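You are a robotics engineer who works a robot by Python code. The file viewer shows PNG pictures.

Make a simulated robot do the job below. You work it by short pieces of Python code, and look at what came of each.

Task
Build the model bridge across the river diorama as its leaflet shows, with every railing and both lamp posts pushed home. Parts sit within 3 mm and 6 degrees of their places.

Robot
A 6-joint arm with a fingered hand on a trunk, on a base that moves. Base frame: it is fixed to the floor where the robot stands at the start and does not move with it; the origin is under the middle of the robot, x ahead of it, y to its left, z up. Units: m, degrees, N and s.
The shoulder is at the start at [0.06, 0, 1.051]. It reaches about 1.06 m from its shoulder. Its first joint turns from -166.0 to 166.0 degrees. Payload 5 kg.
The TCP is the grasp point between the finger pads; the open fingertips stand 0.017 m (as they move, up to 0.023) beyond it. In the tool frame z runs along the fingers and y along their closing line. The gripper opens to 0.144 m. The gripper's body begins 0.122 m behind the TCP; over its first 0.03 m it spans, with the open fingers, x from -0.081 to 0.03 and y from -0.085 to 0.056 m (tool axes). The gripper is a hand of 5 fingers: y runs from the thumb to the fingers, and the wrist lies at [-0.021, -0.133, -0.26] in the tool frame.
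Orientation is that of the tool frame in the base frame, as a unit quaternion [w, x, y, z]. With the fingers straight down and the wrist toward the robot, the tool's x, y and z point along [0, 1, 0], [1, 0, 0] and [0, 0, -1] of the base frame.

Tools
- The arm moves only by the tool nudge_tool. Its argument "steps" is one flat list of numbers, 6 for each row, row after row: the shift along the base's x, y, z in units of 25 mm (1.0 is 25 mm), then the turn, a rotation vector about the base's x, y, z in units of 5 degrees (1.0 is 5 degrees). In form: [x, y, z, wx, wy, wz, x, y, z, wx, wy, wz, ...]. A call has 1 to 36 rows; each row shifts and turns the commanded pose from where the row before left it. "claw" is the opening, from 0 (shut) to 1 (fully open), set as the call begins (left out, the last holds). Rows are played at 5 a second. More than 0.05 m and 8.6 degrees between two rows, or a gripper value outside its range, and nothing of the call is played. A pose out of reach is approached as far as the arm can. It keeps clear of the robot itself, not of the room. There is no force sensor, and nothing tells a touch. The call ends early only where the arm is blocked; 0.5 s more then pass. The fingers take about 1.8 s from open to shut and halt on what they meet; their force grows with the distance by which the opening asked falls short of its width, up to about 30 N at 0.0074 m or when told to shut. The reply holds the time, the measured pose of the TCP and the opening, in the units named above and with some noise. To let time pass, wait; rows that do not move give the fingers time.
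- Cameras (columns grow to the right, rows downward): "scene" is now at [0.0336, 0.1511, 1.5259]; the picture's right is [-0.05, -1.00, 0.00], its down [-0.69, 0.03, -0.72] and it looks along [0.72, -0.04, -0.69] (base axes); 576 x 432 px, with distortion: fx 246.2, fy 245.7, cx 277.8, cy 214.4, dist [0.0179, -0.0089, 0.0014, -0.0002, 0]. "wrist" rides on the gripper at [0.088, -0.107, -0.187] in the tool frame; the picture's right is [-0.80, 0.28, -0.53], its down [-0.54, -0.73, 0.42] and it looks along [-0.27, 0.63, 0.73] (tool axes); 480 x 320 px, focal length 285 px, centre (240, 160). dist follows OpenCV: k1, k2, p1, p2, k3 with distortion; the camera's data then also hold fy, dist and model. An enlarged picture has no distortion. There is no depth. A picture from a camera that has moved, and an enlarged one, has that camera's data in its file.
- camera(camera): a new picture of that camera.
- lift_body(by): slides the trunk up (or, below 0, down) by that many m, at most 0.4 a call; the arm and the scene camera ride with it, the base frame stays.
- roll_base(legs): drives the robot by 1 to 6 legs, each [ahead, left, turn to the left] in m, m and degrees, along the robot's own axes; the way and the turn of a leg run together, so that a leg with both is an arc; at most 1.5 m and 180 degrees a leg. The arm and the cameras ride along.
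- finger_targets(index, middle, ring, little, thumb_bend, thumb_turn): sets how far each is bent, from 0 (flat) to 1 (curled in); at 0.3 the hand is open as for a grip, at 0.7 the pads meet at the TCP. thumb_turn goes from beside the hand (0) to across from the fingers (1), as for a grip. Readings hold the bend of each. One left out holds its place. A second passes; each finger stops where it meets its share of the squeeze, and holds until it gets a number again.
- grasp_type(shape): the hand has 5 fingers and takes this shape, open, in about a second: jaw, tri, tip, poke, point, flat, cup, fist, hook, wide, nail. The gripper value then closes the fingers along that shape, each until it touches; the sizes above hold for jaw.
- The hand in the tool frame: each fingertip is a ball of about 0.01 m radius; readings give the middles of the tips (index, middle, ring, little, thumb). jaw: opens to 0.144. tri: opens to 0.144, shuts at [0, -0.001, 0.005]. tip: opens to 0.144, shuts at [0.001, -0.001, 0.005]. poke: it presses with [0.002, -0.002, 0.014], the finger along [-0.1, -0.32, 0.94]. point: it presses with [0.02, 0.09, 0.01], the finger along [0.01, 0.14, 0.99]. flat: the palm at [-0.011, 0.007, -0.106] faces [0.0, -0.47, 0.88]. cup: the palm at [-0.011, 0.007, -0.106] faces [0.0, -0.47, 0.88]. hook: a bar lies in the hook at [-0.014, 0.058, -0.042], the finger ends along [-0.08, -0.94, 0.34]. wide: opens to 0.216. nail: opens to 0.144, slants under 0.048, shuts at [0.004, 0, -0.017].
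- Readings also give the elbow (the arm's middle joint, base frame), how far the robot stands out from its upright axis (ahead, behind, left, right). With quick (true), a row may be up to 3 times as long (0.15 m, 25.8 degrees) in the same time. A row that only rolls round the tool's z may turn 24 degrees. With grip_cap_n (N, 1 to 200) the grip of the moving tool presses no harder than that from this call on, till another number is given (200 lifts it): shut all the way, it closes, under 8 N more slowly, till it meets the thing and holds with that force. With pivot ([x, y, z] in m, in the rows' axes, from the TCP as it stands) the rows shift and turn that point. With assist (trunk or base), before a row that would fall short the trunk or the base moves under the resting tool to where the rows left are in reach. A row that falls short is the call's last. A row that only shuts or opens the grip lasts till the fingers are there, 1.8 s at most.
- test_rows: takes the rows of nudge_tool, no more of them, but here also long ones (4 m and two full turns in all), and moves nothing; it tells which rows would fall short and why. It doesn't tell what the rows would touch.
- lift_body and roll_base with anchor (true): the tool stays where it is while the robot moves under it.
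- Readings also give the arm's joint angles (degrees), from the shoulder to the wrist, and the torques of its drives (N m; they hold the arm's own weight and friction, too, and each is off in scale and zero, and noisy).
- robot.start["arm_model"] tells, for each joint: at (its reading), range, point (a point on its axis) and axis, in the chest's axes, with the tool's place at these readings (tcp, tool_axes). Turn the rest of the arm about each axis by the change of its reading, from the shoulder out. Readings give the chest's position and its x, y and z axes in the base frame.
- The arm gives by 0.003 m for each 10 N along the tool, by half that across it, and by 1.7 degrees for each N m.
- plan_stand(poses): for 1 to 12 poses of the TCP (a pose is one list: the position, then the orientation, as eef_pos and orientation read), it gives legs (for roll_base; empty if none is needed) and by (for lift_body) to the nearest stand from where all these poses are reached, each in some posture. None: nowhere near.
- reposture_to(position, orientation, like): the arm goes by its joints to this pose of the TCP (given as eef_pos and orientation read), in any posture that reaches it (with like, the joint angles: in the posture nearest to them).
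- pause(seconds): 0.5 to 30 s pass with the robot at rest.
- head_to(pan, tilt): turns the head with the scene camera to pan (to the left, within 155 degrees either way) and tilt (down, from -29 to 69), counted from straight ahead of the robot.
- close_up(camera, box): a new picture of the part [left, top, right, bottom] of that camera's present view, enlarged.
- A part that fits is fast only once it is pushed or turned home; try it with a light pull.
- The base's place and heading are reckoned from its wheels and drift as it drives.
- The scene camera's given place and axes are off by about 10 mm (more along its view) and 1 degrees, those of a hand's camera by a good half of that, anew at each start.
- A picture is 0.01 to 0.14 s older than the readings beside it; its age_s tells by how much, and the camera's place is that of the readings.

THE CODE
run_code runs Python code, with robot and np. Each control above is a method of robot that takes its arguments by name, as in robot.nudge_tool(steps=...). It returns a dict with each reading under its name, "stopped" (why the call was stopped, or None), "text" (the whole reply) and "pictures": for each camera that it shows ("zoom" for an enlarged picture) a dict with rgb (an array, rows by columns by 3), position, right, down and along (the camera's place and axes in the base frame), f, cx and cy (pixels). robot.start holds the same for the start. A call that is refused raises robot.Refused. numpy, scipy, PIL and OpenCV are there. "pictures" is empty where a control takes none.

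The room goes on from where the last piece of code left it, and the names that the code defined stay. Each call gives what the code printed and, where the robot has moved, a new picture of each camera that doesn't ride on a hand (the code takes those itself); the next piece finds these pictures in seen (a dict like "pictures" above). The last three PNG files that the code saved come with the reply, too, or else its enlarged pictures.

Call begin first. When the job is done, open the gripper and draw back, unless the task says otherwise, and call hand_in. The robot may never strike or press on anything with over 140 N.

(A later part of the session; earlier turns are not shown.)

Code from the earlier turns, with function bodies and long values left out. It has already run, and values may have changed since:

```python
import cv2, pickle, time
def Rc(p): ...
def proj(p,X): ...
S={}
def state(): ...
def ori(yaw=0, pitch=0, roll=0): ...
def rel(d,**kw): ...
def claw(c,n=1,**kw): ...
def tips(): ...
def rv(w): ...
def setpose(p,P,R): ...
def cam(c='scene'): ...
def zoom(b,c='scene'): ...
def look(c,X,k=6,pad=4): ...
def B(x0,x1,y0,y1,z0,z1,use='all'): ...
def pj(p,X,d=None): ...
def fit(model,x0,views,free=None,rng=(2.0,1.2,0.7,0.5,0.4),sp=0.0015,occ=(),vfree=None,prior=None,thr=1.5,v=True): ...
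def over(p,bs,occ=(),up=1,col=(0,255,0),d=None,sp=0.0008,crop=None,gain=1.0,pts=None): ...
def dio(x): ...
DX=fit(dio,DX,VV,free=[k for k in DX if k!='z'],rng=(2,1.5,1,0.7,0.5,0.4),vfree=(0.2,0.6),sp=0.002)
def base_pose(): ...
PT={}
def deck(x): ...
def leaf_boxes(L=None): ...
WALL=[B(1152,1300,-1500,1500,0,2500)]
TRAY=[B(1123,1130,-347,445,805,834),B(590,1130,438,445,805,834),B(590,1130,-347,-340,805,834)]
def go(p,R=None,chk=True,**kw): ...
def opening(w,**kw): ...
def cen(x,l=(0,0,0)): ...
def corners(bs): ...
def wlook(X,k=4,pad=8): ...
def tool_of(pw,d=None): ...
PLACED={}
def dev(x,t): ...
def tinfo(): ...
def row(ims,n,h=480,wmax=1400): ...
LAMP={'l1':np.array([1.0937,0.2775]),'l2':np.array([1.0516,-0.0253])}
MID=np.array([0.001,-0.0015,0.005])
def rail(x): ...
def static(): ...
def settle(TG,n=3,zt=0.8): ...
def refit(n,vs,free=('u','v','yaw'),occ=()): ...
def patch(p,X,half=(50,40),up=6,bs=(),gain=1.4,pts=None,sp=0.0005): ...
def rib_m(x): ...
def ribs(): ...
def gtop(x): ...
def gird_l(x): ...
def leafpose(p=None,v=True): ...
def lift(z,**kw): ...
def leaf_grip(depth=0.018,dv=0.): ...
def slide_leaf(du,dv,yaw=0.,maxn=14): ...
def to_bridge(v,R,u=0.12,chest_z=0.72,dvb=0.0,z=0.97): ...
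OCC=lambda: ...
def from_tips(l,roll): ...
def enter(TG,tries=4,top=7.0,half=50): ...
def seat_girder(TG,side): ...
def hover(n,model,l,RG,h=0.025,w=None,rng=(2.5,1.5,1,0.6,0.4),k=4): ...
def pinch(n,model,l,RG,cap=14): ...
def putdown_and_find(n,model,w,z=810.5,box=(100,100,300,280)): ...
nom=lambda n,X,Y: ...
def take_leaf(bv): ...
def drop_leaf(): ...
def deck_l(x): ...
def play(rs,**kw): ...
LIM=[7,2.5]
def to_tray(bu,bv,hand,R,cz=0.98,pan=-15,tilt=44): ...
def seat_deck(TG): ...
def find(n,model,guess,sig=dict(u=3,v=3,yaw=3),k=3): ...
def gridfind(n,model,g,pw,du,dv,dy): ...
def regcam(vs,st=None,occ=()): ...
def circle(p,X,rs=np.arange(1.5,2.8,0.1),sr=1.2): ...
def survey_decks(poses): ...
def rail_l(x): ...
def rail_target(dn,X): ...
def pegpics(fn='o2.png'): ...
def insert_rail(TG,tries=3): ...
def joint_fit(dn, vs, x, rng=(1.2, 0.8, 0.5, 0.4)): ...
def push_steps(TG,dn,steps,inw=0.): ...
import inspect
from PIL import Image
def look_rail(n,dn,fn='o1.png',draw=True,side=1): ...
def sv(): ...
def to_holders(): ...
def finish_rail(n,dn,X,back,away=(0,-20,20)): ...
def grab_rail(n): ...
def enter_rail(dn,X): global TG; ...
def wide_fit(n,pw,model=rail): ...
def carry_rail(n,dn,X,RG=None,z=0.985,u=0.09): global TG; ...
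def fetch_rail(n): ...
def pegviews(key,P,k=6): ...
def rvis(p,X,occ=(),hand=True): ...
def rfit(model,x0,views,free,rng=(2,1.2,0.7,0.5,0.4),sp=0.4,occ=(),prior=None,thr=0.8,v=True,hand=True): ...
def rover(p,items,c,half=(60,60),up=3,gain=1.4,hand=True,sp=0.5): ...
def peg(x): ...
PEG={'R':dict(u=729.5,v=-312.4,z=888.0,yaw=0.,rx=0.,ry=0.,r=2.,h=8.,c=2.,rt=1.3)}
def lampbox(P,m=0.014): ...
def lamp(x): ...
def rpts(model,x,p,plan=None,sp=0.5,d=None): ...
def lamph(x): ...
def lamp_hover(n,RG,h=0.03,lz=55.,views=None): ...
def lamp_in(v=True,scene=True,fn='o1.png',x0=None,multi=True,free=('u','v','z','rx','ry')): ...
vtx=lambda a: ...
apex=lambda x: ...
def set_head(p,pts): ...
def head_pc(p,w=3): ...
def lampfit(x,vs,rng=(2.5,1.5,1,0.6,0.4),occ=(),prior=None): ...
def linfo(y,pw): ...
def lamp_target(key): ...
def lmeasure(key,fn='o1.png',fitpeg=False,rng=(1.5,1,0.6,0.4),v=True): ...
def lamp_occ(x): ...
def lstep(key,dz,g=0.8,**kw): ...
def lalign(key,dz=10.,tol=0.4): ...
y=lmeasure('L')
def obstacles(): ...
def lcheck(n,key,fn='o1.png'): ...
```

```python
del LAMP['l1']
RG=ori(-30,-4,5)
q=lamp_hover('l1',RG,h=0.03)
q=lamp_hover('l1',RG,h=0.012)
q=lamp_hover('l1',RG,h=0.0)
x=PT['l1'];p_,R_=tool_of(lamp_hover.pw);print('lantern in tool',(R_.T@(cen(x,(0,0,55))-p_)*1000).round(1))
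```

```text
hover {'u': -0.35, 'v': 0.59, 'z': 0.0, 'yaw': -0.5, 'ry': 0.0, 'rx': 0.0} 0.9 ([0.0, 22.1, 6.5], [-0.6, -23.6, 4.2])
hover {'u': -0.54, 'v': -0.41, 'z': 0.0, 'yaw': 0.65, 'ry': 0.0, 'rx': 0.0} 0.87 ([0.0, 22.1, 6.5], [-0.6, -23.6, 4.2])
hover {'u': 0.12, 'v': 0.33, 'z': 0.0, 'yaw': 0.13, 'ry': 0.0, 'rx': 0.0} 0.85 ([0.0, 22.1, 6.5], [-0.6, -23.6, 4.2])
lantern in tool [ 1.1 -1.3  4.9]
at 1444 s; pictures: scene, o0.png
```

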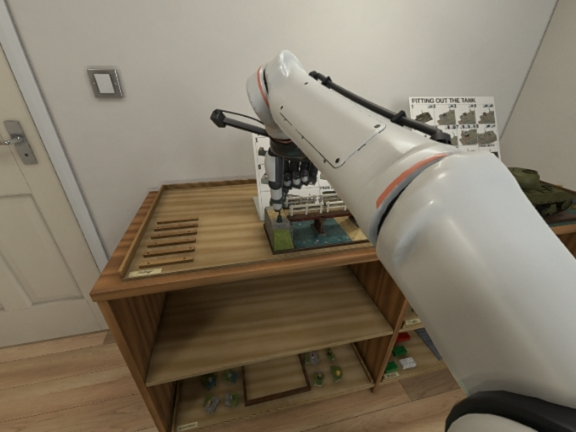

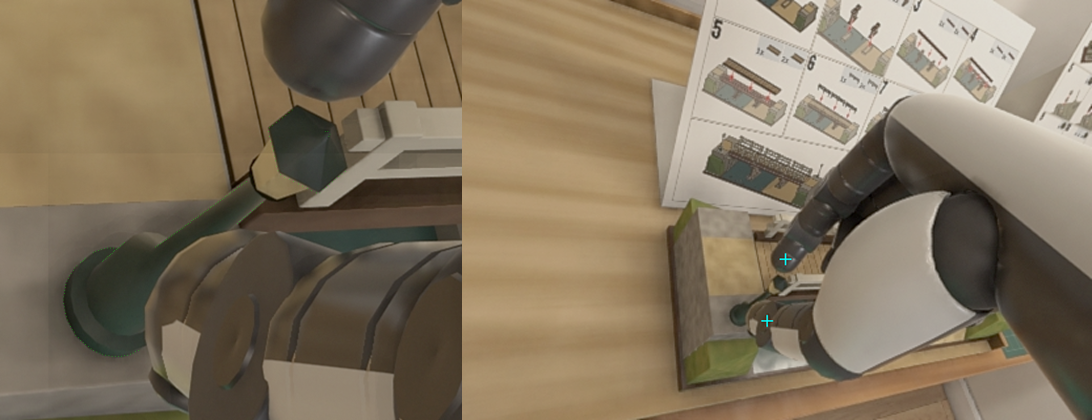

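```python
def track(a,b,uv,half=(14,10),m=22):
    c=np.round(uv).astype(int);f=lambda p:cv2.GaussianBlur(p['rgb'].astype(np.float32),(0,0),0.7)
    T=f(a)[c[1]-half[1]:c[1]+half[1]+1,c[0]-half[0]:c[0]+half[0]+1];I=f(b)[c[1]-half[1]-m:c[1]+half[1]+1+m,c[0]-half[0]-m:c[0]+half[0]+1+m]
    r=cv2.matchTemplate(I,T,cv2.TM_CCOEFF_NORMED);j,i=np.unravel_index(r[1:-1,1:-1].argmax(),(r.shape[0]-2,r.shape[1]-2));j+=1;i+=1
    sx=0.5*(r[j,i-1]-r[j,i+1])/(r[j,i-1]-2*r[j,i]+r[j,i+1]);sy=0.5*(r[j-1,i]-r[j+1,i])/(r[j-1,i]-2*r[j,i]+r[j+1,i])
    return np.array([i-m+sx,j-m+sy]),float(r[j,i])
def zbox(X,k=6):
    s=cam('scene');c=proj(s,np.array([X]))[0];return [c[0]-288/k,c[1]-216/k,c[0]+288/k,c[1]+216/k]
x=PT['l1'];bxx=zbox(cen(x,(0,-10,10)));ref=zoom(bxx);regcam([ref])
pts_={'foot':(cen(x,(0,0,6)),(22,20)),'abut':(np.array([0.6368,0.0885,0.888]),(20,20)),'rail':(cen(PT['r3'],(0,41,8)),(14,20))}
ppm=ref['f']/np.linalg.norm(cen(x,(0,0,0))-ref['position'])/1000
def trk(lbl):
    z_=zoom(bxx);print(lbl,{k:(np.round(track(ref,z_,pj(ref,np.array([P]))[0],h)[0]/ppm*[1,-1/0.87],2)).tolist() for k,(P,h) in pts_.items()},S['r']['joint torques'][1::2],tinfo()[:2]);return z_
trk('open');r=claw(0,grip_cap_n=5);trk('shut')
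for i in range(3):
    rel([0,0,1],v=False);z_=trk(f'+{i+1}')
row([ref['rgb'],z_['rgb']],'o1.png',432)
```

```text
open {'foot': [-0.0, 0.02], 'abut': [-0.0, -0.0], 'rail': [0.0, -0.01]} [-22.44, -15.83, -2.67] ([0.0, 22.1, 6.5], [-0.6, -23.6, 4.2])
shut {'foot': [0.06, 0.06], 'abut': [0.04, 0.06], 'rail': [0.05, -0.04]} [-22.02, -16.46, -3.37] ([2.1, 11.0, 5.7], [-0.5, -13.6, 4.1])
+1 {'foot': [0.05, 0.07], 'abut': [0.04, 0.14], 'rail': [0.05, -0.05]} [-21.6, -16.52, -3.23] ([2.1, 11.0, 5.7], [-0.5, -13.6, 4.1])
+2 {'foot': [0.1, 0.11], 'abut': [0.1, 0.25], 'rail': [0.1, 0.01]} [-22.83, -17.39, -3.52] ([2.1, 11.0, 5.7], [-0.5, -13.6, 4.1])
+3 {'foot': [0.06, 0.15], 'abut': [-0.01, 0.25], 'rail': [0.06, 0.05]} [-24.78, -19.36, -4.06] ([2.1, 11.0, 5.7], [0.0, -14.3, 4.2])
at 1447 s; pictures: scene, o1.png
```

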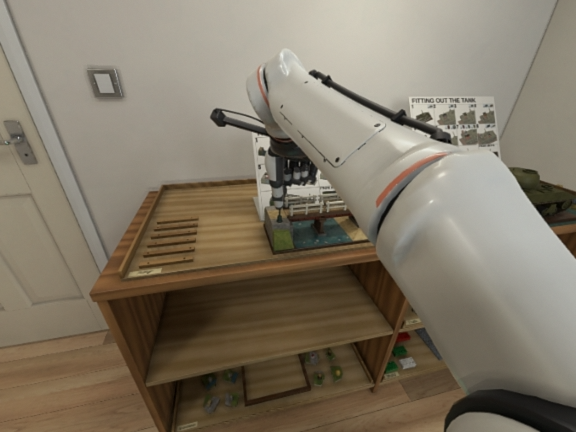

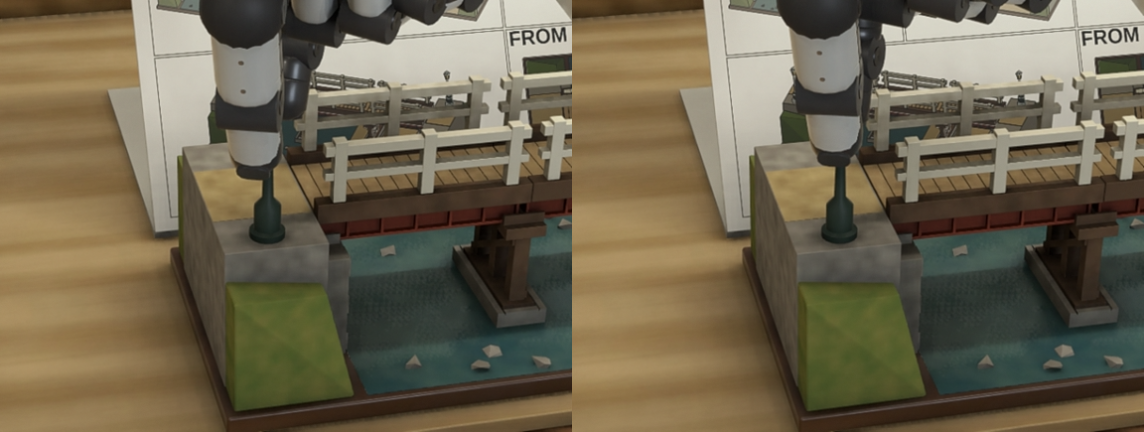

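```python
rel([0,0,-3],v=False,step=0.0015);opening(0.024)
rel([0,0,12],step=0.003,v=False);rel([0,0,22],step=0.006,v=False);LAMP['l1']=np.array([648.2,67.4])/1000;PT['l1'].update(u=648.2,v=67.5,z=889.1)
go([0.665,-0.01,0.985],ori(-2,-5,0),step=0.01,astep=3,v=False)
opening(0.013)
RG=ori(-2,-5,0)
keep=dict(PT['r3'])
q=hover('r3',rail,(0,0,25),RG,h=0.026)
```

```text
hover r3 {'u': -0.75, 'v': 0.6, 'z': 0.0, 'yaw': -0.06, 'ry': 0.0, 'rx': 0.0} 0.96
at 1458 s; pictures: scene, o0.png
```

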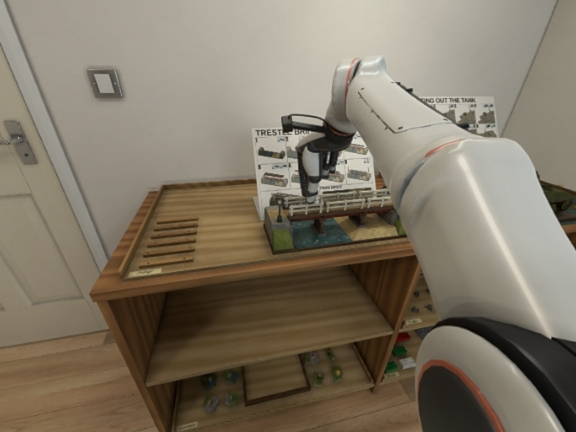

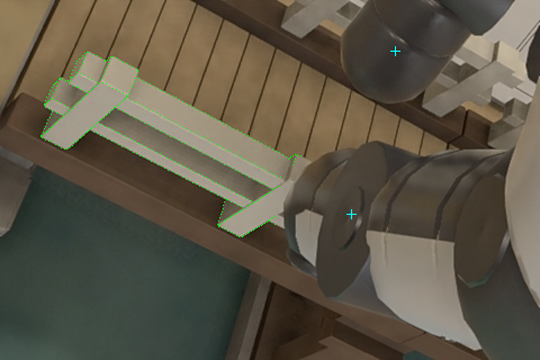

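```python
def setup_trk(n,dn,X):
    global bxx,ref,pts_,ppm
    y=PT[dn];s=PT[n]['Sp']/2;L=y['L']/2;bxx=zbox(cen(y,(X,0,20)));ref=zoom(bxx);regcam([ref])
    pts_={'postL':(cen(y,(X,s,36)),(10,16)),'postR':(cen(y,(X,-s,36)),(10,16)),'kerbL':(cen(y,(X-3.9,L,10)),(9,9)),'kerbR':(cen(y,(X-3.9,-L+5,10)),(9,9)),'plank':(cen(y,(-X*0.2,L-18,9.7)),(14,4))}
    del pts_['plank'];ppm=ref['f']/np.linalg.norm(cen(y,(X,0,15))-ref['position'])/1000
def feetpic(n,dn,X,zs,fn='o1.png'):
    y=PT[dn];s=PT[n]['Sp']/2;ims=[]
    for z_ in zs:
        r_=[]
        for k in(1,-1):
            c=pj(ref,np.array([cen(y,(X,k*s,18))]))[0].round().astype(int);r_.append(cv2.resize(z_['rgb'][c[1]-35:c[1]+35,c[0]-32:c[0]+32],None,fx=4,fy=4,interpolation=cv2.INTER_CUBIC))
        ims.append(np.vstack(r_))
    Image.fromarray(np.hstack(ims)).save(fn)
G=cen(PT['r3'],(0,0,25));go(G-RG@MID+[0,0,0.010],RG,step=0.005,v=False);go(G-RG@MID,RG,step=0.003,v=False)
setup_trk('r3','dB',-25.35)
zs=[trk('open')];r=claw(0,grip_cap_n=5);zs.append(trk('shut'))
for i in range(2):
    rel([0,0,1.2],v=False);zs.append(trk(f'+{i+1}'))
feetpic('r3','dB',-25.35,zs)
```

```text
open {'postL': [0.01, -0.01], 'postR': [-0.01, -0.0], 'kerbL': [-0.01, -0.02], 'kerbR': [-0.03, -0.13]} [-24.55, -16.11, -2.18] ([1.0, 16.8, 5.7], [-0.5, -17.3, 5.0])
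shut {'postL': [-0.62, 1.78], 'postR': [-0.94, 2.09], 'kerbL': [-0.02, -0.04], 'kerbR': [-0.07, 0.27]} [-24.14, -16.63, -2.37] ([1.7, 11.1, 6.0], [-0.3, -11.8, 4.1])
+1 {'postL': [-0.87, 3.76], 'postR': [-0.99, 4.06], 'kerbL': [-0.04, -0.03], 'kerbR': [-0.1, 0.27]} [-23.07, -16.24, -2.25] ([1.7, 11.1, 6.0], [-0.3, -11.8, 4.1])
+2 {'postL': [-1.06, 3.2], 'postR': [-1.15, 4.53], 'kerbL': [-0.04, -0.01], 'kerbR': [-0.14, 0.26]} [-23.99, -15.94, -2.26] ([1.7, 11.1, 6.0], [-0.3, -11.8, 4.1])
at 1462 s; pictures: scene, o1.png
```

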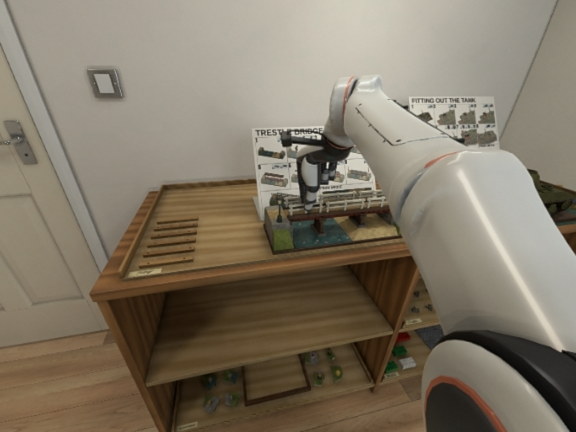

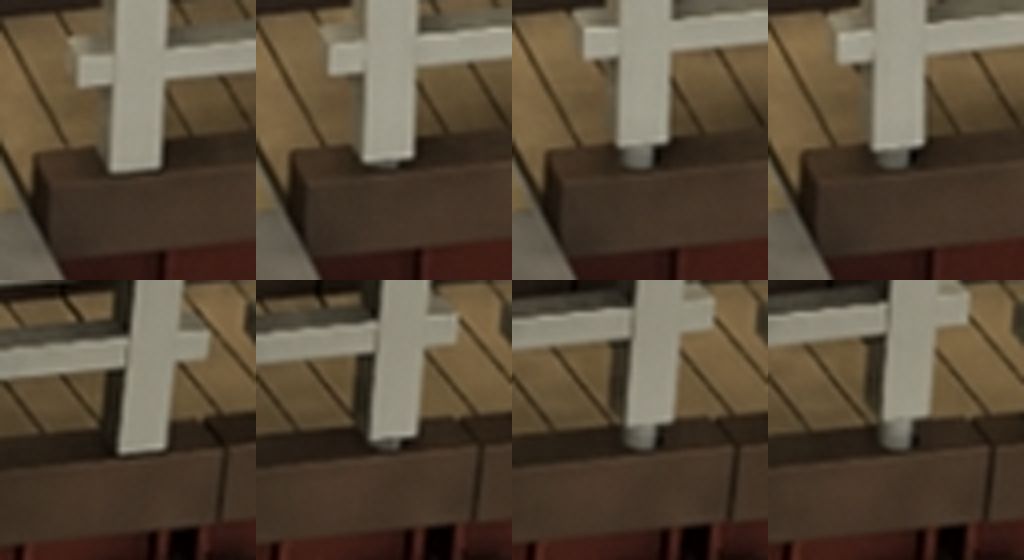

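```python
PT['r3']=keep
def force(b):
    t=np.array(S['r']['joint torques']);bu,bv,_=base_pose();L2=np.hypot(S['p'][0]-bu,S['p'][1]-bv)-0.06;return round((t[1]-b[1])/L2,1),round((t[3]-b[3])/0.46,1),round((t[5]-b[5])/0.155,1)
WD={'d':np.zeros(6)}
def wrist_state(n,dn,fn='o2.png'):
    x=dict(dict(rx=0.,ry=0.),**PT[n]);cs=corners(rail(x)+deck(PT[dn]));pw=wlook(cs,4,pad=14)
    # the hand flexes under load: follow its camera from the last correction
    def ap(d): 
        tp,tR=tool_of(pw);setpose(pw,pw['position']+d[:3]/1000,rv(d[3:]/1000)@Rc(pw))
    ap(WD['d']);st=dio(DX)+ribs()+[b for k,(m,y) in PLACED.items() if k!=n for b in m(y)]
    fit(lambda y:st,{},[pw],free=[],rng=(3,2,1.2,0.7,0.4),vfree=(2,8),occ=rail(x),v=False);q0=fit.q;ap(fit.DV[0]);WD['d']=WD['d']+fit.DV[0]
    y=fit(rail,dict(x,ry=WD.get('ry',0)),[pw],free=['ry'],rng=(1.5,1,0.6,0.4),v=False,thr=1.0);WD['ry']=y['ry']
    Image.fromarray(over(pw,st+rail(y),gain=1.4)).save(fn);return 'cam',round(q0,2),WD['d'].round(1).tolist(),'lean',round(y['ry'],1),round(fit.q,2)
T0=np.array(S['r']['joint torques'])
rel([0,0,-3.8],v=False,step=0.0015);r=claw(0,grip_cap_n=30);trk('down');print(force(T0),wrist_state('r3','dB'))
LIM[0]=14;LIM[1]=6
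for i in range(3):
    rel([-0.15*2,0,-2],v=False,step=0.002);trk('push');print(force(T0),wrist_state('r3','dB'))
```

```text
down {'postL': [-0.84, 1.04], 'postR': [-1.2, 1.09], 'kerbL': [-0.09, -0.09], 'kerbR': [-0.34, 0.21]} [-23.62, -15.25, -2.43] ([2.1, 10.0, 6.1], [-0.1, -11.2, 3.7])
(np.float64(0.7), np.float64(1.5), np.float64(-1.1)) ('cam', 0.81, [0.7, -0.6, -1.5, -2.1, -1.3, 1.3], 'lean', 2.5, 0.87)
push {'postL': [-0.57, 1.03], 'postR': [-0.94, 1.03], 'kerbL': [-0.05, -0.08], 'kerbR': [-0.2, 0.03]} [-22.15, -15.37, -2.28] ([2.1, 10.0, 6.1], [-0.2, -10.3, 4.6])
(np.float64(3.4), np.float64(1.2), np.float64(-0.1)) ('cam', 0.83, [1.2, -0.5, -0.9, -3.7, -0.7, 2.0], 'lean', 3.0, 0.85)
push {'postL': [-0.81, 0.78], 'postR': [-1.18, 0.82], 'kerbL': [0.03, -0.29], 'kerbR': [-0.46, -0.07]} [-17.93, -13.51, -1.6] ([2.1, 10.0, 6.1], [-0.2, -10.3, 4.6])
(np.float64(11.1), np.float64(5.3), np.float64(4.3)) ('cam', 0.85, [1.0, -0.5, -0.1, -3.6, -0.9, 1.0], 'lean', 2.9, 0.84)
push {'postL': [-0.59, 0.29], 'postR': [-0.94, 0.38], 'kerbL': [0.05, -0.26], 'kerbR': [-0.45, -0.15]} [-15.82, -10.98, -1.11] ([2.1, 10.0, 6.1], [-0.2, -10.3, 4.6])
(np.float64(15.0), np.float64(10.8), np.float64(7.4)) ('cam', 0.85, [1.1, -0.4, 0.6, -3.7, -0.5, 1.0], 'lean', 1.1, 0.87)
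at 1466 s; pictures: scene, o2.png
```

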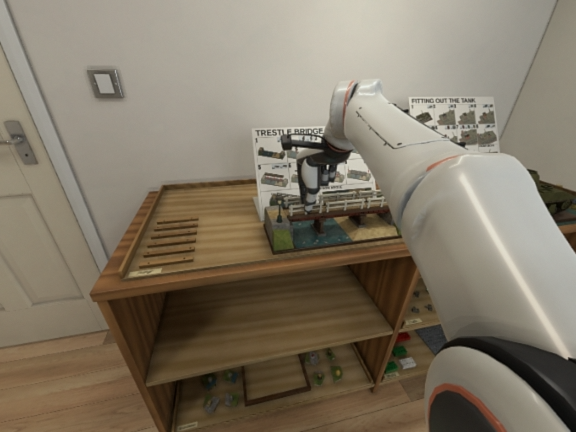

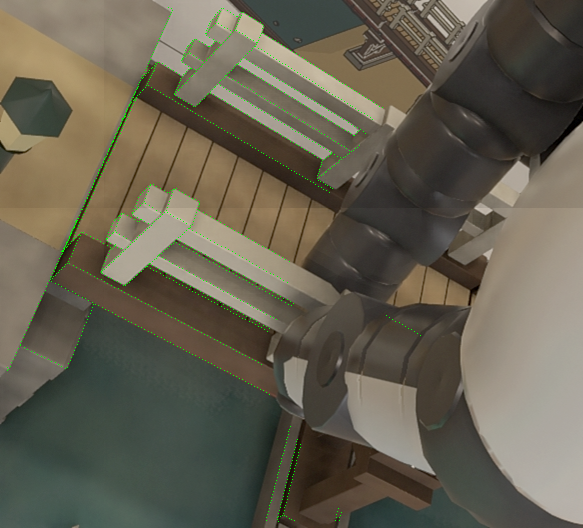

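```python
for i in range(4):
    du=float(np.clip(-0.3-0.3*(WD['ry']-0.6),-0.8,0.3))
    rel([du,0,-2],v=False,step=0.002);z_=trk('push');w_=wrist_state('r3','dB');print(du,force(T0),w_)
    if w_[1]<0.7 or abs(WD['ry'])>4: break
Image.fromarray(z_['rgb']).save('o1.png')
```

```text
push {'postL': [-0.35, 0.33], 'postR': [-0.72, 0.39], 'kerbL': [-0.05, -0.12], 'kerbR': [-0.27, -0.14]} [-13.9, -9.73, -0.86] ([2.1, 10.0, 6.1], [-0.2, -10.3, 4.6])
-0.44935184566528874 (np.float64(18.5), np.float64(13.5), np.float64(9.0)) ('cam', 0.83, [1.6, -0.4, 1.0, -4.8, 0.2, 1.5], 'lean', 1.4, 0.89)
push {'postL': [-0.45, -0.16], 'postR': [-0.8, -0.1], 'kerbL': [-0.05, -0.52], 'kerbR': [-0.5, -0.21]} [-11.55, -9.51, -0.27] ([2.1, 10.0, 6.1], [-0.2, -10.3, 4.6])
-0.5509343690828569 (np.float64(22.8), np.float64(14.0), np.float64(12.8)) ('cam', 0.82, [2.1, -0.1, 1.6, -4.5, 3.7, 0.6], 'lean', -0.3, 0.89)
push {'postL': [-0.46, -0.2], 'postR': [-0.82, -0.14], 'kerbL': [-0.06, -0.56], 'kerbR': [-0.53, -0.23]} [-10.71, -7.32, 0.0] ([2.1, 10.0, 6.1], [-0.2, -10.3, 4.6])
-0.03767046652165318 (np.float64(24.4), np.float64(18.7), np.float64(14.6)) ('cam', 0.82, [2.4, -0.1, 2.3, -4.3, 5.0, 0.8], 'lean', -0.2, 0.9)
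push {'postL': [-0.43, -0.31], 'postR': [-0.86, -0.27], 'kerbL': [-0.05, -0.54], 'kerbR': [-0.55, -0.25]} [-7.34, -6.69, 0.07] ([2.1, 10.0, 6.1], [-0.2, -10.3, 4.6])
-0.0682482046858589 (np.float64(30.6), np.float64(20.1), np.float64(15.0)) ('cam', 0.81, [2.8, -0.1, 2.8, -4.2, 7.0, 0.4], 'lean', -0.4, 0.9)
at 1468 s; pictures: scene, o2.png, o1.png
```

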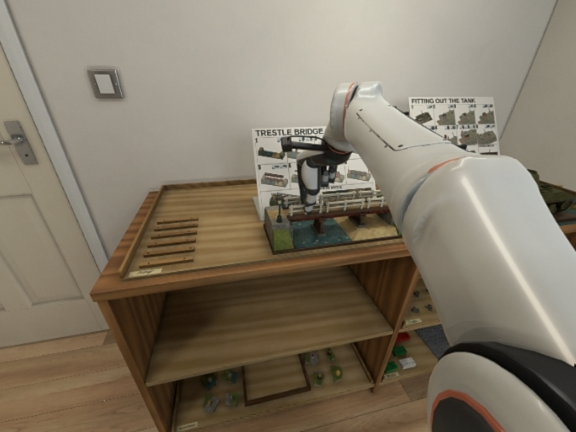

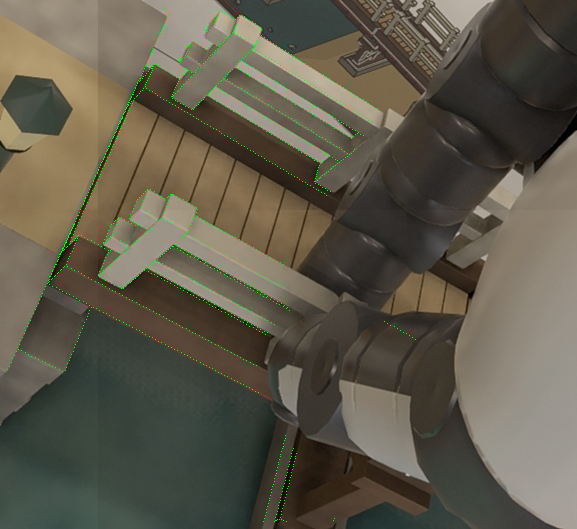

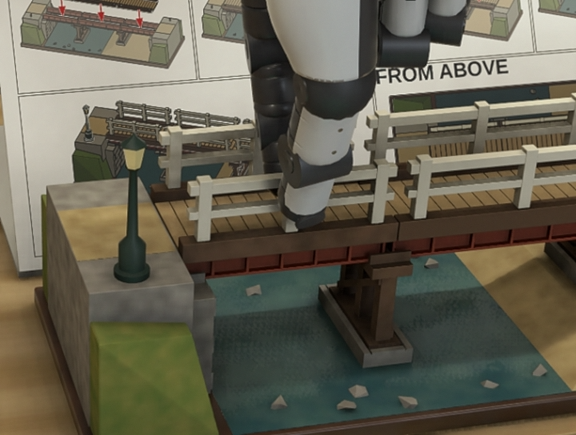

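```python
zs=[]
rel([0.8,0,6],v=False,step=0.002);trk('unload');print(force(T0))
for i in range(4):
    rel([0.2,0,1.5],v=False,step=0.0015);zs.append(trk('up'));print(force(T0))
feetpic('r3','dB',-25.35,zs)
```

```text
unload {'postL': [-0.42, 0.07], 'postR': [-0.78, 0.16], 'kerbL': [-0.12, -0.2], 'kerbR': [-0.44, -0.0]} [-14.77, -11.06, -0.87] ([2.1, 10.0, 6.1], [-0.2, -10.3, 4.6])
(np.float64(16.9), np.float64(10.6), np.float64(9.0))
up {'postL': [-0.52, 0.42], 'postR': [-0.9, 0.53], 'kerbL': [-0.12, -0.19], 'kerbR': [-0.44, 0.08]} [-16.79, -12.88, -1.42] ([2.1, 10.0, 6.1], [-0.2, -10.3, 4.6])
(np.float64(13.2), np.float64(6.7), np.float64(5.4))
up {'postL': [-0.55, 0.41], 'postR': [-0.92, 0.53], 'kerbL': [-0.13, -0.21], 'kerbR': [-0.42, 0.06]} [-17.51, -13.94, -1.75] ([2.1, 10.0, 6.1], [-0.2, -10.3, 4.6])
(np.float64(11.9), np.float64(4.3), np.float64(3.3))
up {'postL': [-0.59, 0.61], 'postR': [-0.96, 0.71], 'kerbL': [-0.1, -0.14], 'kerbR': [-0.41, 0.17]} [-19.33, -15.07, -1.86] ([2.1, 10.0, 6.1], [-0.2, -10.3, 4.6])
(np.float64(8.6), np.float64(1.9), np.float64(2.6))
up {'postL': [-0.69, 0.71], 'postR': [-1.0, 0.9], 'kerbL': [-0.12, -0.16], 'kerbR': [-0.42, 0.2]} [-20.04, -15.69, -2.06] ([2.1, 10.0, 6.1], [-0.2, -10.3, 4.6])
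(np.float64(7.2), np.float64(0.5), np.float64(1.3))
at 1471 s; pictures: scene, o1.png
```

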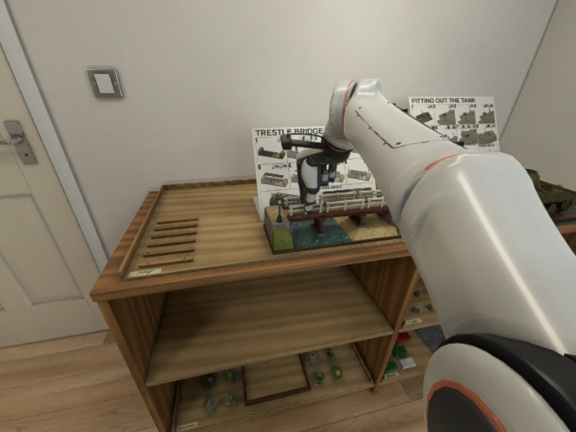

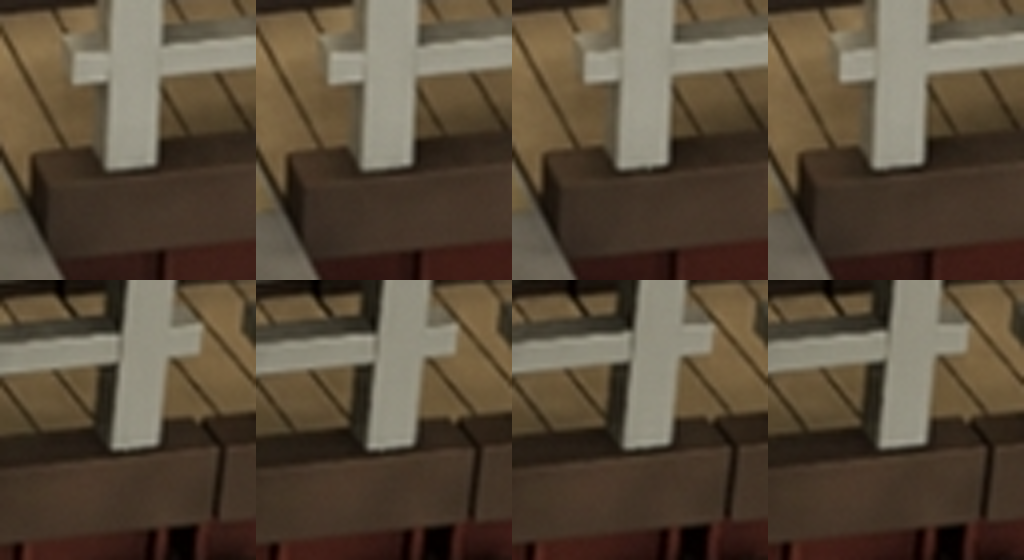

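```python
zs=[]
for i in range(3):
    rel([-0.2,0,1.2],v=False,step=0.0015);zs.append(trk('up'));print(force(T0))
feetpic('r3','dB',-25.35,zs)
```

```text
up {'postL': [-0.72, 0.75], 'postR': [-1.04, 0.94], 'kerbL': [-0.12, -0.15], 'kerbR': [-0.47, 0.26]} [-22.23, -16.1, -2.29] ([2.1, 10.0, 6.1], [0.4, -10.5, 4.1])
(np.float64(3.2), np.float64(-0.3), np.float64(-0.2))
up {'postL': [-0.89, 1.47], 'postR': [-1.25, 1.57], 'kerbL': [-0.49, 0.81], 'kerbR': [-0.51, 0.86]} [-23.2, -15.89, -2.36] ([2.1, 10.0, 6.1], [0.4, -10.5, 4.1])
(np.float64(1.4), np.float64(0.1), np.float64(-0.6))
up {'postL': [-1.04, 2.24], 'postR': [-1.4, 3.35], 'kerbL': [-0.51, 0.91], 'kerbR': [-0.34, 2.04]} [-23.67, -16.13, -2.36] ([2.1, 10.0, 6.1], [-0.4, -9.6, 4.5])
(np.float64(0.6), np.float64(-0.4), np.float64(-0.6))
at 1473 s; pictures: scene, o1.png
```

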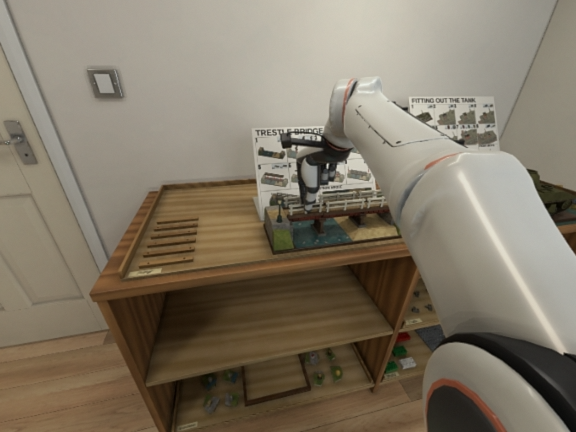

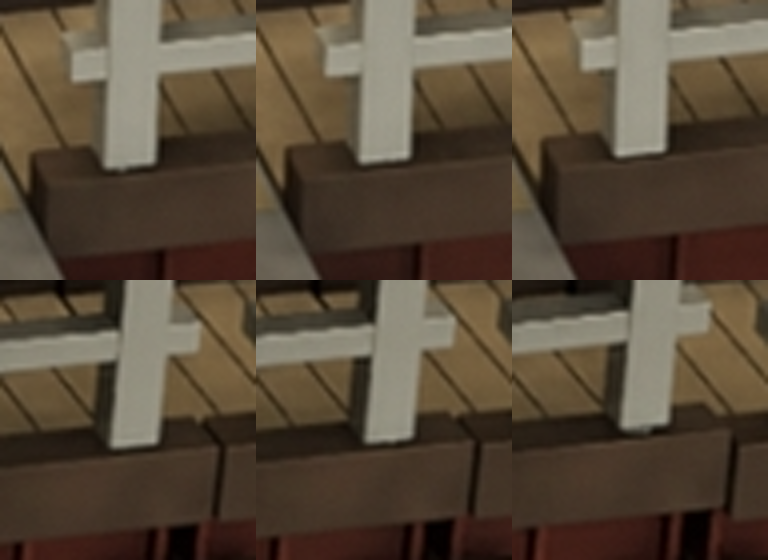

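```python
rel([0,0,-3.4],v=False,step=0.0015);trk('down');print(force(T0))
opening(0.013);zs=[trk('open')]
print(wrist_state('r3','dB'))
go(G-RG@MID,RG,step=0.003,v=False)
r=claw(0,grip_cap_n=5);zs.append(trk('shut'))
for i in range(2):
    rel([0,0,1.2],v=False);zs.append(trk(f'+{i+1}'))
feetpic('r3','dB',-25.35,zs)
```

```text
down {'postL': [-0.58, 0.43], 'postR': [-0.97, 0.77], 'kerbL': [-0.1, -0.17], 'kerbR': [-0.36, 0.28]} [-22.49, -15.71, -2.26] ([2.1, 10.0, 6.1], [-0.4, -9.6, 4.5])
(np.float64(2.8), np.float64(0.5), np.float64(0.0))
open {'postL': [-0.53, 0.15], 'postR': [-0.73, 0.35], 'kerbL': [-0.05, -0.07], 'kerbR': [-0.22, 0.03]} [-24.02, -16.4, -2.33] ([0.8, 17.3, 6.0], [0.2, -17.9, 4.3])
('cam', 0.54, [-3.8, -0.9, 8.5, 9.0, 0.2, -0.2], 'lean', 3.8, 0.4)
shut {'postL': [-0.91, 3.38], 'postR': [-1.08, 2.21], 'kerbL': [-0.52, 0.89], 'kerbR': [-0.45, 1.0]} [-23.0, -16.28, -2.45] ([2.0, 8.5, 6.1], [0.0, -13.7, 5.4])
+1 {'postL': [-0.15, 6.52], 'postR': [-0.39, 3.37], 'kerbL': [-0.51, 0.9], 'kerbR': [-0.44, 1.1]} [-23.05, -16.25, -2.38] ([2.1, 9.7, 6.5], [0.0, -13.2, 3.5])
+2 {'postL': [-0.37, 7.11], 'postR': [-0.55, 4.05], 'kerbL': [-0.55, 0.9], 'kerbR': [-0.48, 1.52]} [-25.15, -15.89, -2.27] ([2.1, 9.7, 6.5], [0.0, -13.2, 3.5])
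at 1478 s; pictures: scene, o2.png, o1.png
```

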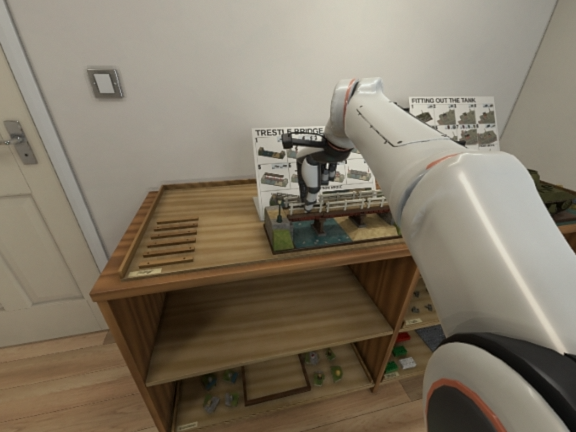

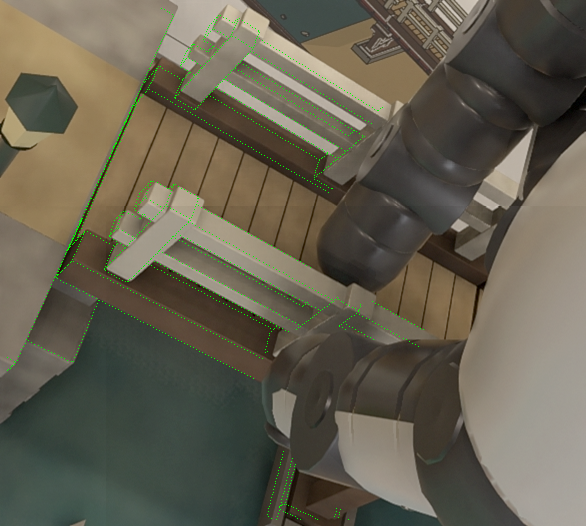

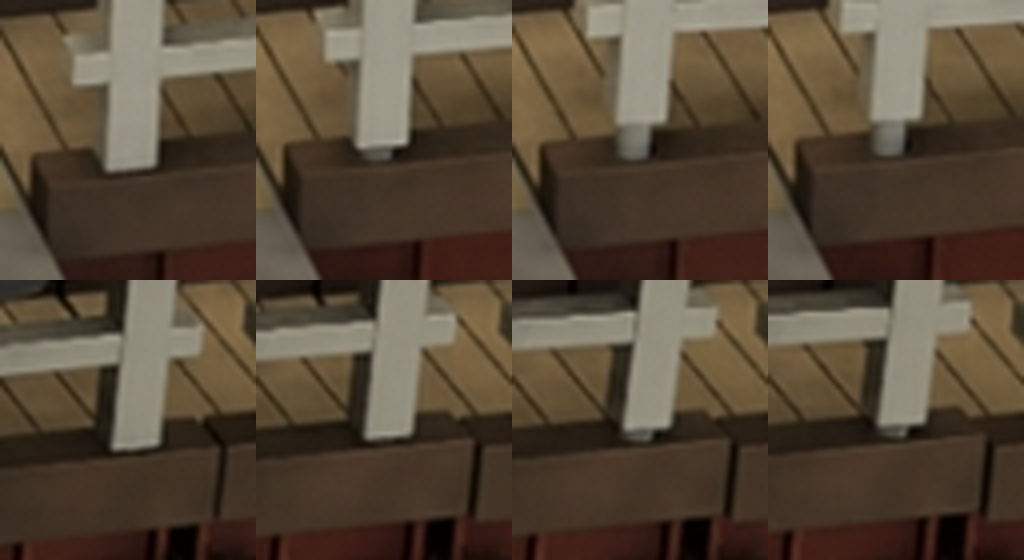

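```python
zs=[]
for dz in (2,2,1.5,1.5):
    rel([0,0,-dz],v=False,step=0.001);zs.append(trk('down'));print(force(T0))
opening(0.013);zs.append(trk('open'))
feetpic('r3','dB',-25.35,zs[1:])
```

```text
down {'postL': [-0.38, 3.89], 'postR': [-0.52, 2.3], 'kerbL': [-0.31, 0.75], 'kerbR': [-0.39, 0.13]} [-24.07, -15.44, -2.57] ([2.1, 9.7, 6.5], [0.0, -13.2, 3.5])
(np.float64(-0.1), np.float64(1.1), np.float64(-2.0))
down {'postL': [-0.71, 1.92], 'postR': [-0.92, 1.37], 'kerbL': [-0.09, -0.03], 'kerbR': [-0.38, 0.23]} [-24.48, -16.17, -2.48] ([2.1, 9.7, 6.5], [0.0, -13.2, 3.5])
(np.float64(-0.9), np.float64(-0.5), np.float64(-1.4))
down {'postL': [-0.87, 1.46], 'postR': [-1.13, 1.41], 'kerbL': [-0.11, -0.09], 'kerbR': [-0.42, 0.03]} [-22.06, -15.88, -2.22] ([2.1, 9.7, 6.5], [0.0, -13.2, 3.5])
(np.float64(3.5), np.float64(0.1), np.float64(0.3))
down {'postL': [-0.56, 0.87], 'postR': [-0.78, 0.71], 'kerbL': [-0.08, -0.04], 'kerbR': [-0.38, -0.03]} [-20.49, -15.02, -2.08] ([2.1, 9.7, 6.5], [-0.2, -12.2, 3.1])
(np.float64(6.4), np.float64(2.0), np.float64(1.2))
open {'postL': [-0.58, 0.36], 'postR': [-0.65, 0.38], 'kerbL': [-0.08, -0.03], 'kerbR': [-0.38, -0.07]} [-23.61, -16.48, -2.3] ([1.5, 15.7, 6.6], [-0.3, -16.7, 4.0])
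at 1482 s; pictures: scene, o1.png
```

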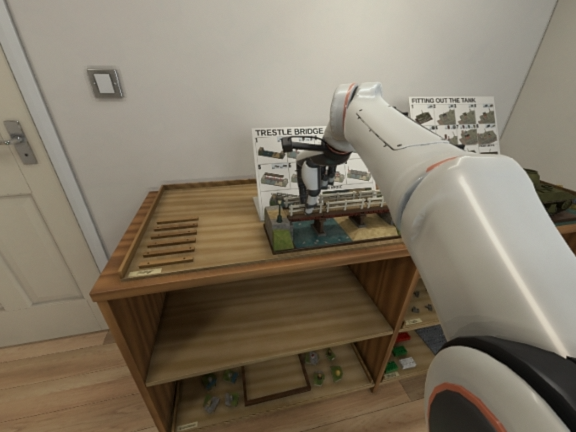

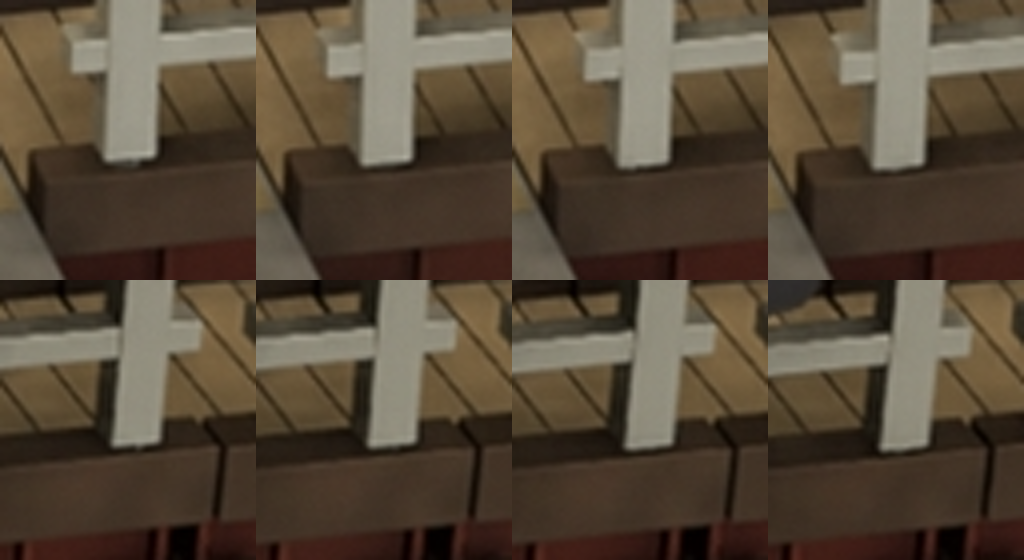

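```python
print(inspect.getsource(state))
rel([0,0,10],step=0.003,v=False);rel([0,0,18],step=0.006,v=False)
r=claw(0,grip_cap_n=30);state();print(tinfo()[:2])
def tq(n=5):
    a=[]
    for i in range(n): a.append(robot.camera(camera='wrist')['joint torques'])
    return np.mean(a,0),np.std(a,0)
print(tq())
def notch_over(n,dn,Y,RG,gap=3.,fn='o0.png'):
    # notch = point between the closed tips where a 6 mm post top comes to rest
    x=dict(dict(rx=0.,ry=0.),**PT[n]);top=cen(x,(0,Y,29.4));N=np.array([0.001,-0.0005,0.005])
    go(top+[0,0,0.0071+0.012]-RG@N,RG,step=0.008,astep=2.5,v=False)
    for i in range(3):
        cs=corners(rail(x)+deck(PT[dn]));pw=wlook(cs,4);ps=look('scene',np.r_[cs+[0,0.04,0],cs-[0,0.04,0.02]]);regcam([pw,ps])
        p_,R_=tool_of(pw);e=(top+[0,0,0.0071+gap/1000]-p_-R_@N)*1000;print('notch err',e.round(1),round(fit.q,2))
        if np.abs(e).max()<0.6: break
        rel(e,v=False,step=0.003)
    row([patch(pw,top,(130,110),2,pts=tips()[[0,4]]@R_.T+p_),patch(ps,top,(60,55),4)],fn,400);return pw,ps
RN=ori(-2,-5,0)
pw,ps=notch_over('r3','dB',0,RN)
```

```text
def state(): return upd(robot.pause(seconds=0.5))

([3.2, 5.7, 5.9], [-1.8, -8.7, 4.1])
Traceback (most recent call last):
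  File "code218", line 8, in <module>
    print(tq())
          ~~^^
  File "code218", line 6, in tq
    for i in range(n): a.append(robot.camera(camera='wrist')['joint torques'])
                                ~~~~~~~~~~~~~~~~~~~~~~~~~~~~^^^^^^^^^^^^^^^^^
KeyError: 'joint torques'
at 1487 s; pictures: scene
```

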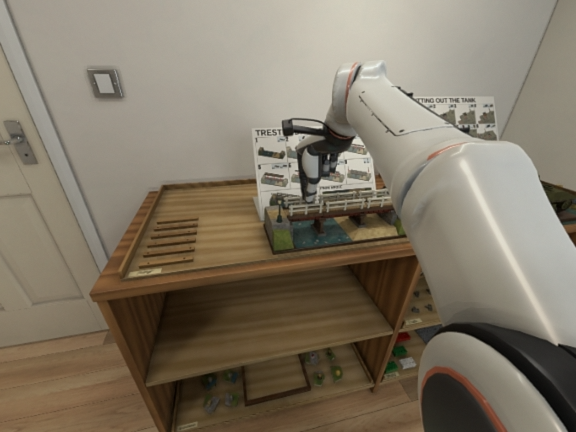

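```python
def tq(n=4):
    a=[state()['joint torques'] for i in range(n)];return np.mean(a,0),np.std(a,0)
print(tq(),tinfo()[:2])
def notch_over(n,dn,Y,RG,gap=3.,fn='o0.png'):
    x=dict(dict(rx=0.,ry=0.),**PT[n]);top=cen(x,(0,Y,29.4));N=np.array([0.0007,-0.0013,0.005])
    go(top+[0,0,0.009+0.012]-RG@N,RG,step=0.008,astep=2.5,v=False)
    for i in range(4):
        cs=corners(rail(x)+deck(PT[dn]));pw=wlook(cs,4);ps=look('scene',np.r_[cs+[0,0.04,0],cs-[0,0.04,0.02]]);regcam([pw,ps])
        p_,R_=tool_of(pw);e=(top+[0,0,0.009+gap/1000]-p_-R_@N)*1000;print('notch err',e.round(1),round(fit.q,2))
        if np.abs(e).max()<0.7 or i==3: break
        rel(e,v=False,step=0.003)
    row([patch(pw,top,(130,110),2,pts=tips()[[0,4]]@R_.T+p_),patch(ps,top,(60,55),4)],fn,400);return pw,ps
RN=ori(-2,-5,0)
pw,ps=notch_over('r3','dB',0,RN)
```

```text
(array([  0.5   , -24.155 ,   0.49  , -15.9225,   0.375 ,  -2.315 ,   0.025 ]), array([0.2797, 0.3933, 0.2361, 0.2125, 0.0384, 0.0335, 0.0461])) ([2.3, 6.7, 5.8], [-2.5, -8.2, 3.8])
notch err [-0.3  0.5 -8.8] 0.86
notch err [-0.5  0.1  0.4] 0.85
at 1496 s; pictures: scene, o0.png
```

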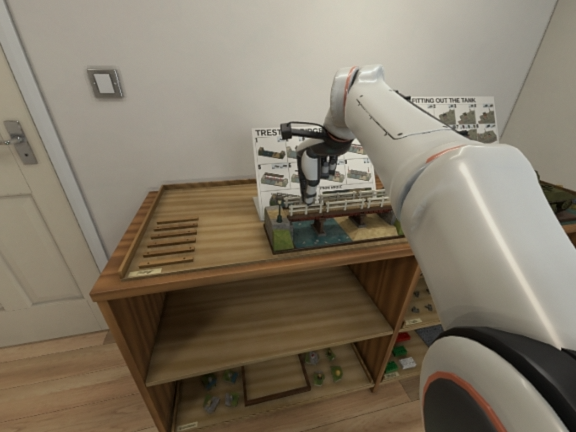

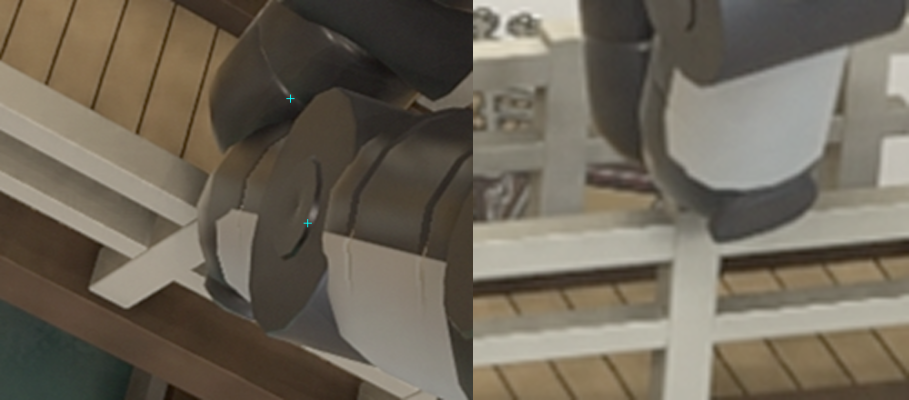

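```python
T0=tq()[0];setup_trk('r3','dB',-25.35);WD={'d':np.zeros(6)}
def press(n,dn,steps,du0=-0.15,l0=0.6,fmax=45):
    global z_
    for dz in steps:
        du=float(np.clip(du0*dz-0.25*(WD.get('ry',l0)-l0),-0.9,0.6))
        rel([du,0,-dz],v=False,step=0.002);press.sum=press.sum+np.array([du,0,-dz]);z_=trk('push');w_=wrist_state(n,dn);F=force(T0);print('   ',round(du,2),[float(f) for f in F],w_)
        if w_[1]<0.7 or abs(WD['ry'])>4.5 or F[1]>fmax: print('halt');break
    Image.fromarray(z_['rgb']).save('o1.png')
press.sum=np.zeros(3)
rel([0,0,-2.5],v=False)
press('r3','dB',[2,2,2,2,2])
```

```text
push {'postL': [-0.01, -0.12], 'postR': [-0.03, -0.29], 'kerbL': [-0.1, -0.15], 'kerbR': [-0.12, -0.21]} [-21.98, -14.14, -2.04] ([2.0, 6.3, 5.6], [-2.3, -8.3, 4.3])
    -0.3 [3.3, 4.2, 1.9] ('cam', 0.85, [0.3, -0.1, -0.9, -3.4, -1.4, 1.1], 'lean', -0.7, 0.89)
push {'postL': [-0.25, -0.01], 'postR': [-0.28, -0.05], 'kerbL': [-0.14, -0.16], 'kerbR': [-0.22, -0.09]} [-20.17, -14.15, -1.85] ([2.0, 6.3, 5.6], [-0.5, -7.8, 4.9])
    0.02 [6.6, 4.2, 3.1] ('cam', 0.83, [-0.5, -0.4, -0.6, -2.9, -4.0, 1.0], 'lean', -0.5, 0.79)
push {'postL': [-0.01, -0.24], 'postR': [-0.08, -0.42], 'kerbL': [-0.12, -0.16], 'kerbR': [-0.2, -0.22]} [-18.0, -12.36, -1.45] ([2.6, 5.4, 6.2], [-0.9, -7.8, 3.8])
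    -0.02 [10.6, 8.1, 5.7] ('cam', 0.83, [-0.0, -0.3, -0.1, -4.1, -4.4, 1.3], 'lean', -0.7, 0.8)
push {'postL': [-0.22, -0.18], 'postR': [-0.34, -0.34], 'kerbL': [-0.4, 0.39], 'kerbR': [-0.45, -0.19]} [-14.52, -10.71, -0.86] ([2.6, 5.4, 6.2], [-0.9, -7.8, 3.8])
    0.01 [17.0, 11.7, 9.5] ('cam', 0.83, [0.5, -0.4, 0.3, -4.2, -2.2, 1.3], 'lean', -0.8, 0.76)
push {'postL': [-0.05, -0.55], 'postR': [-0.14, -0.69], 'kerbL': [-0.42, 0.36], 'kerbR': [-0.49, -0.27]} [-13.29, -9.54, -0.82] ([2.6, 5.4, 6.2], [-0.9, -7.8, 3.8])
    0.06 [19.3, 14.2, 9.8] ('cam', 0.8, [3.4, 0.2, 0.8, -6.5, 11.0, -0.5], 'lean', -1.3, 0.65)
at 1509 s; pictures: scene, o2.png, o1.png
```

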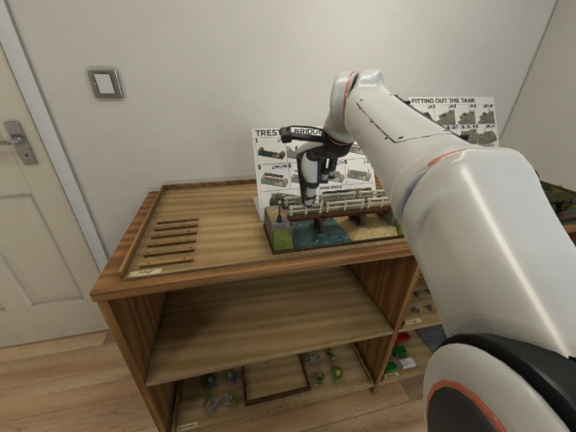

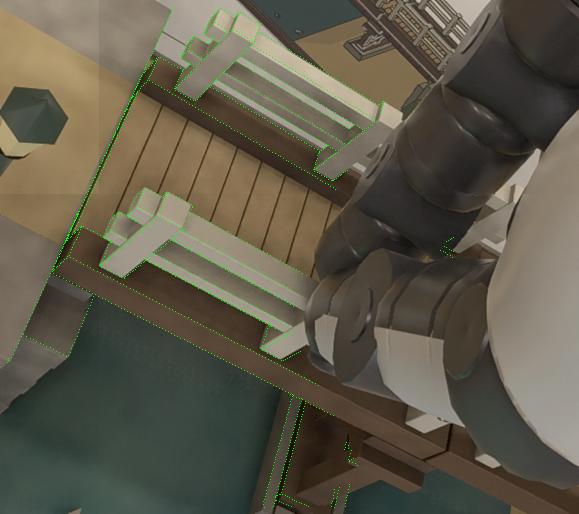

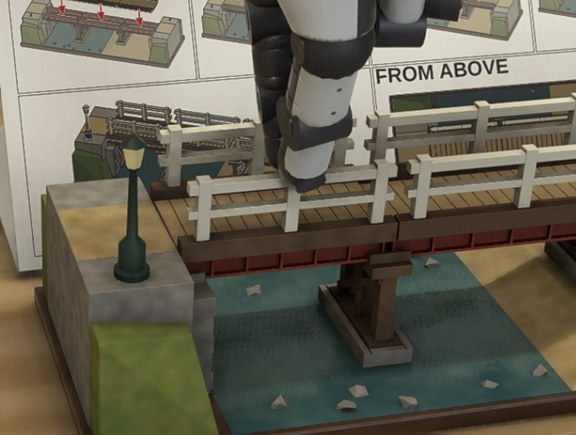

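```python
def press(n,dn,steps,du0=0.05,fmax=45,sgn=1):
    # steer by the posts' apparent height in the head camera: down = leaning toward me
    global z_
    for dz in steps:
        du=float(np.clip(du0*dz-0.6*(press.e-press.aim),-0.8,0.8))
        rel([du,0,-dz],v=False,step=0.002);press.sum=press.sum+np.array([du,0,-dz]);z_=zoom(bxx)
        t={k:np.round(track(ref,z_,pj(ref,np.array([P]))[0],h)[0]/ppm*[1,-1/0.87],2) for k,(P,h) in pts_.items()};press.e=(t['postL'][1]+t['postR'][1])/2
        F=force(T0);print(round(du,2),[float(f) for f in F],{k:v.tolist() for k,v in t.items()},tinfo()[:2])
        if abs(press.e)>2.2 or F[1]>fmax: print('halt');break
    Image.fromarray(z_['rgb']).save('o1.png')
press.sum=np.array([-0.23,0,-10.]);press.e=-0.62;press.aim=-0.05
LIM[0]=20;LIM[1]=8
press('r3','dB',[1,2,2,2,2,2])
```

```text
0.39 [23.9, 16.3, 12.0] {'postL': [-0.24, -0.29], 'postR': [-0.37, -0.42], 'kerbL': [-0.07, -0.42], 'kerbR': [-0.51, -0.21]} ([2.6, 5.4, 6.2], [-0.9, -7.8, 3.8])
0.28 [26.2, 19.3, 12.7] {'postL': [-0.27, -0.88], 'postR': [-0.37, -0.9], 'kerbL': [-0.43, 0.0], 'kerbR': [-0.72, -0.48]} ([2.6, 5.4, 6.2], [-0.9, -7.8, 3.8])
0.6 [29.4, 22.9, 13.5] {'postL': [-0.2, -0.17], 'postR': [-0.43, -0.39], 'kerbL': [-0.34, 0.24], 'kerbR': [-0.62, -0.14]} ([2.6, 5.4, 6.2], [-0.9, -7.8, 3.8])
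0.24 [35.6, 24.2, 17.6] {'postL': [-0.33, -0.26], 'postR': [-0.58, -0.43], 'kerbL': [-0.4, 0.11], 'kerbR': [-0.75, -0.2]} ([2.6, 5.4, 6.2], [-0.9, -7.8, 3.8])
0.28 [40.3, 29.3, 20.0] {'postL': [-0.38, -0.99], 'postR': [-0.62, -0.94], 'kerbL': [-0.83, 0.53], 'kerbR': [-1.08, -0.25]} ([1.6, 6.7, 6.2], [-0.9, -7.8, 3.8])
0.65 [44.3, 31.3, 16.2] {'postL': [-0.28, -1.19], 'postR': [-0.51, -1.27], 'kerbL': [-0.83, 0.69], 'kerbR': [-1.43, 0.02]} ([2.5, 5.8, 6.0], [-0.9, -7.8, 3.8])
at 1514 s; pictures: scene, o1.png
```

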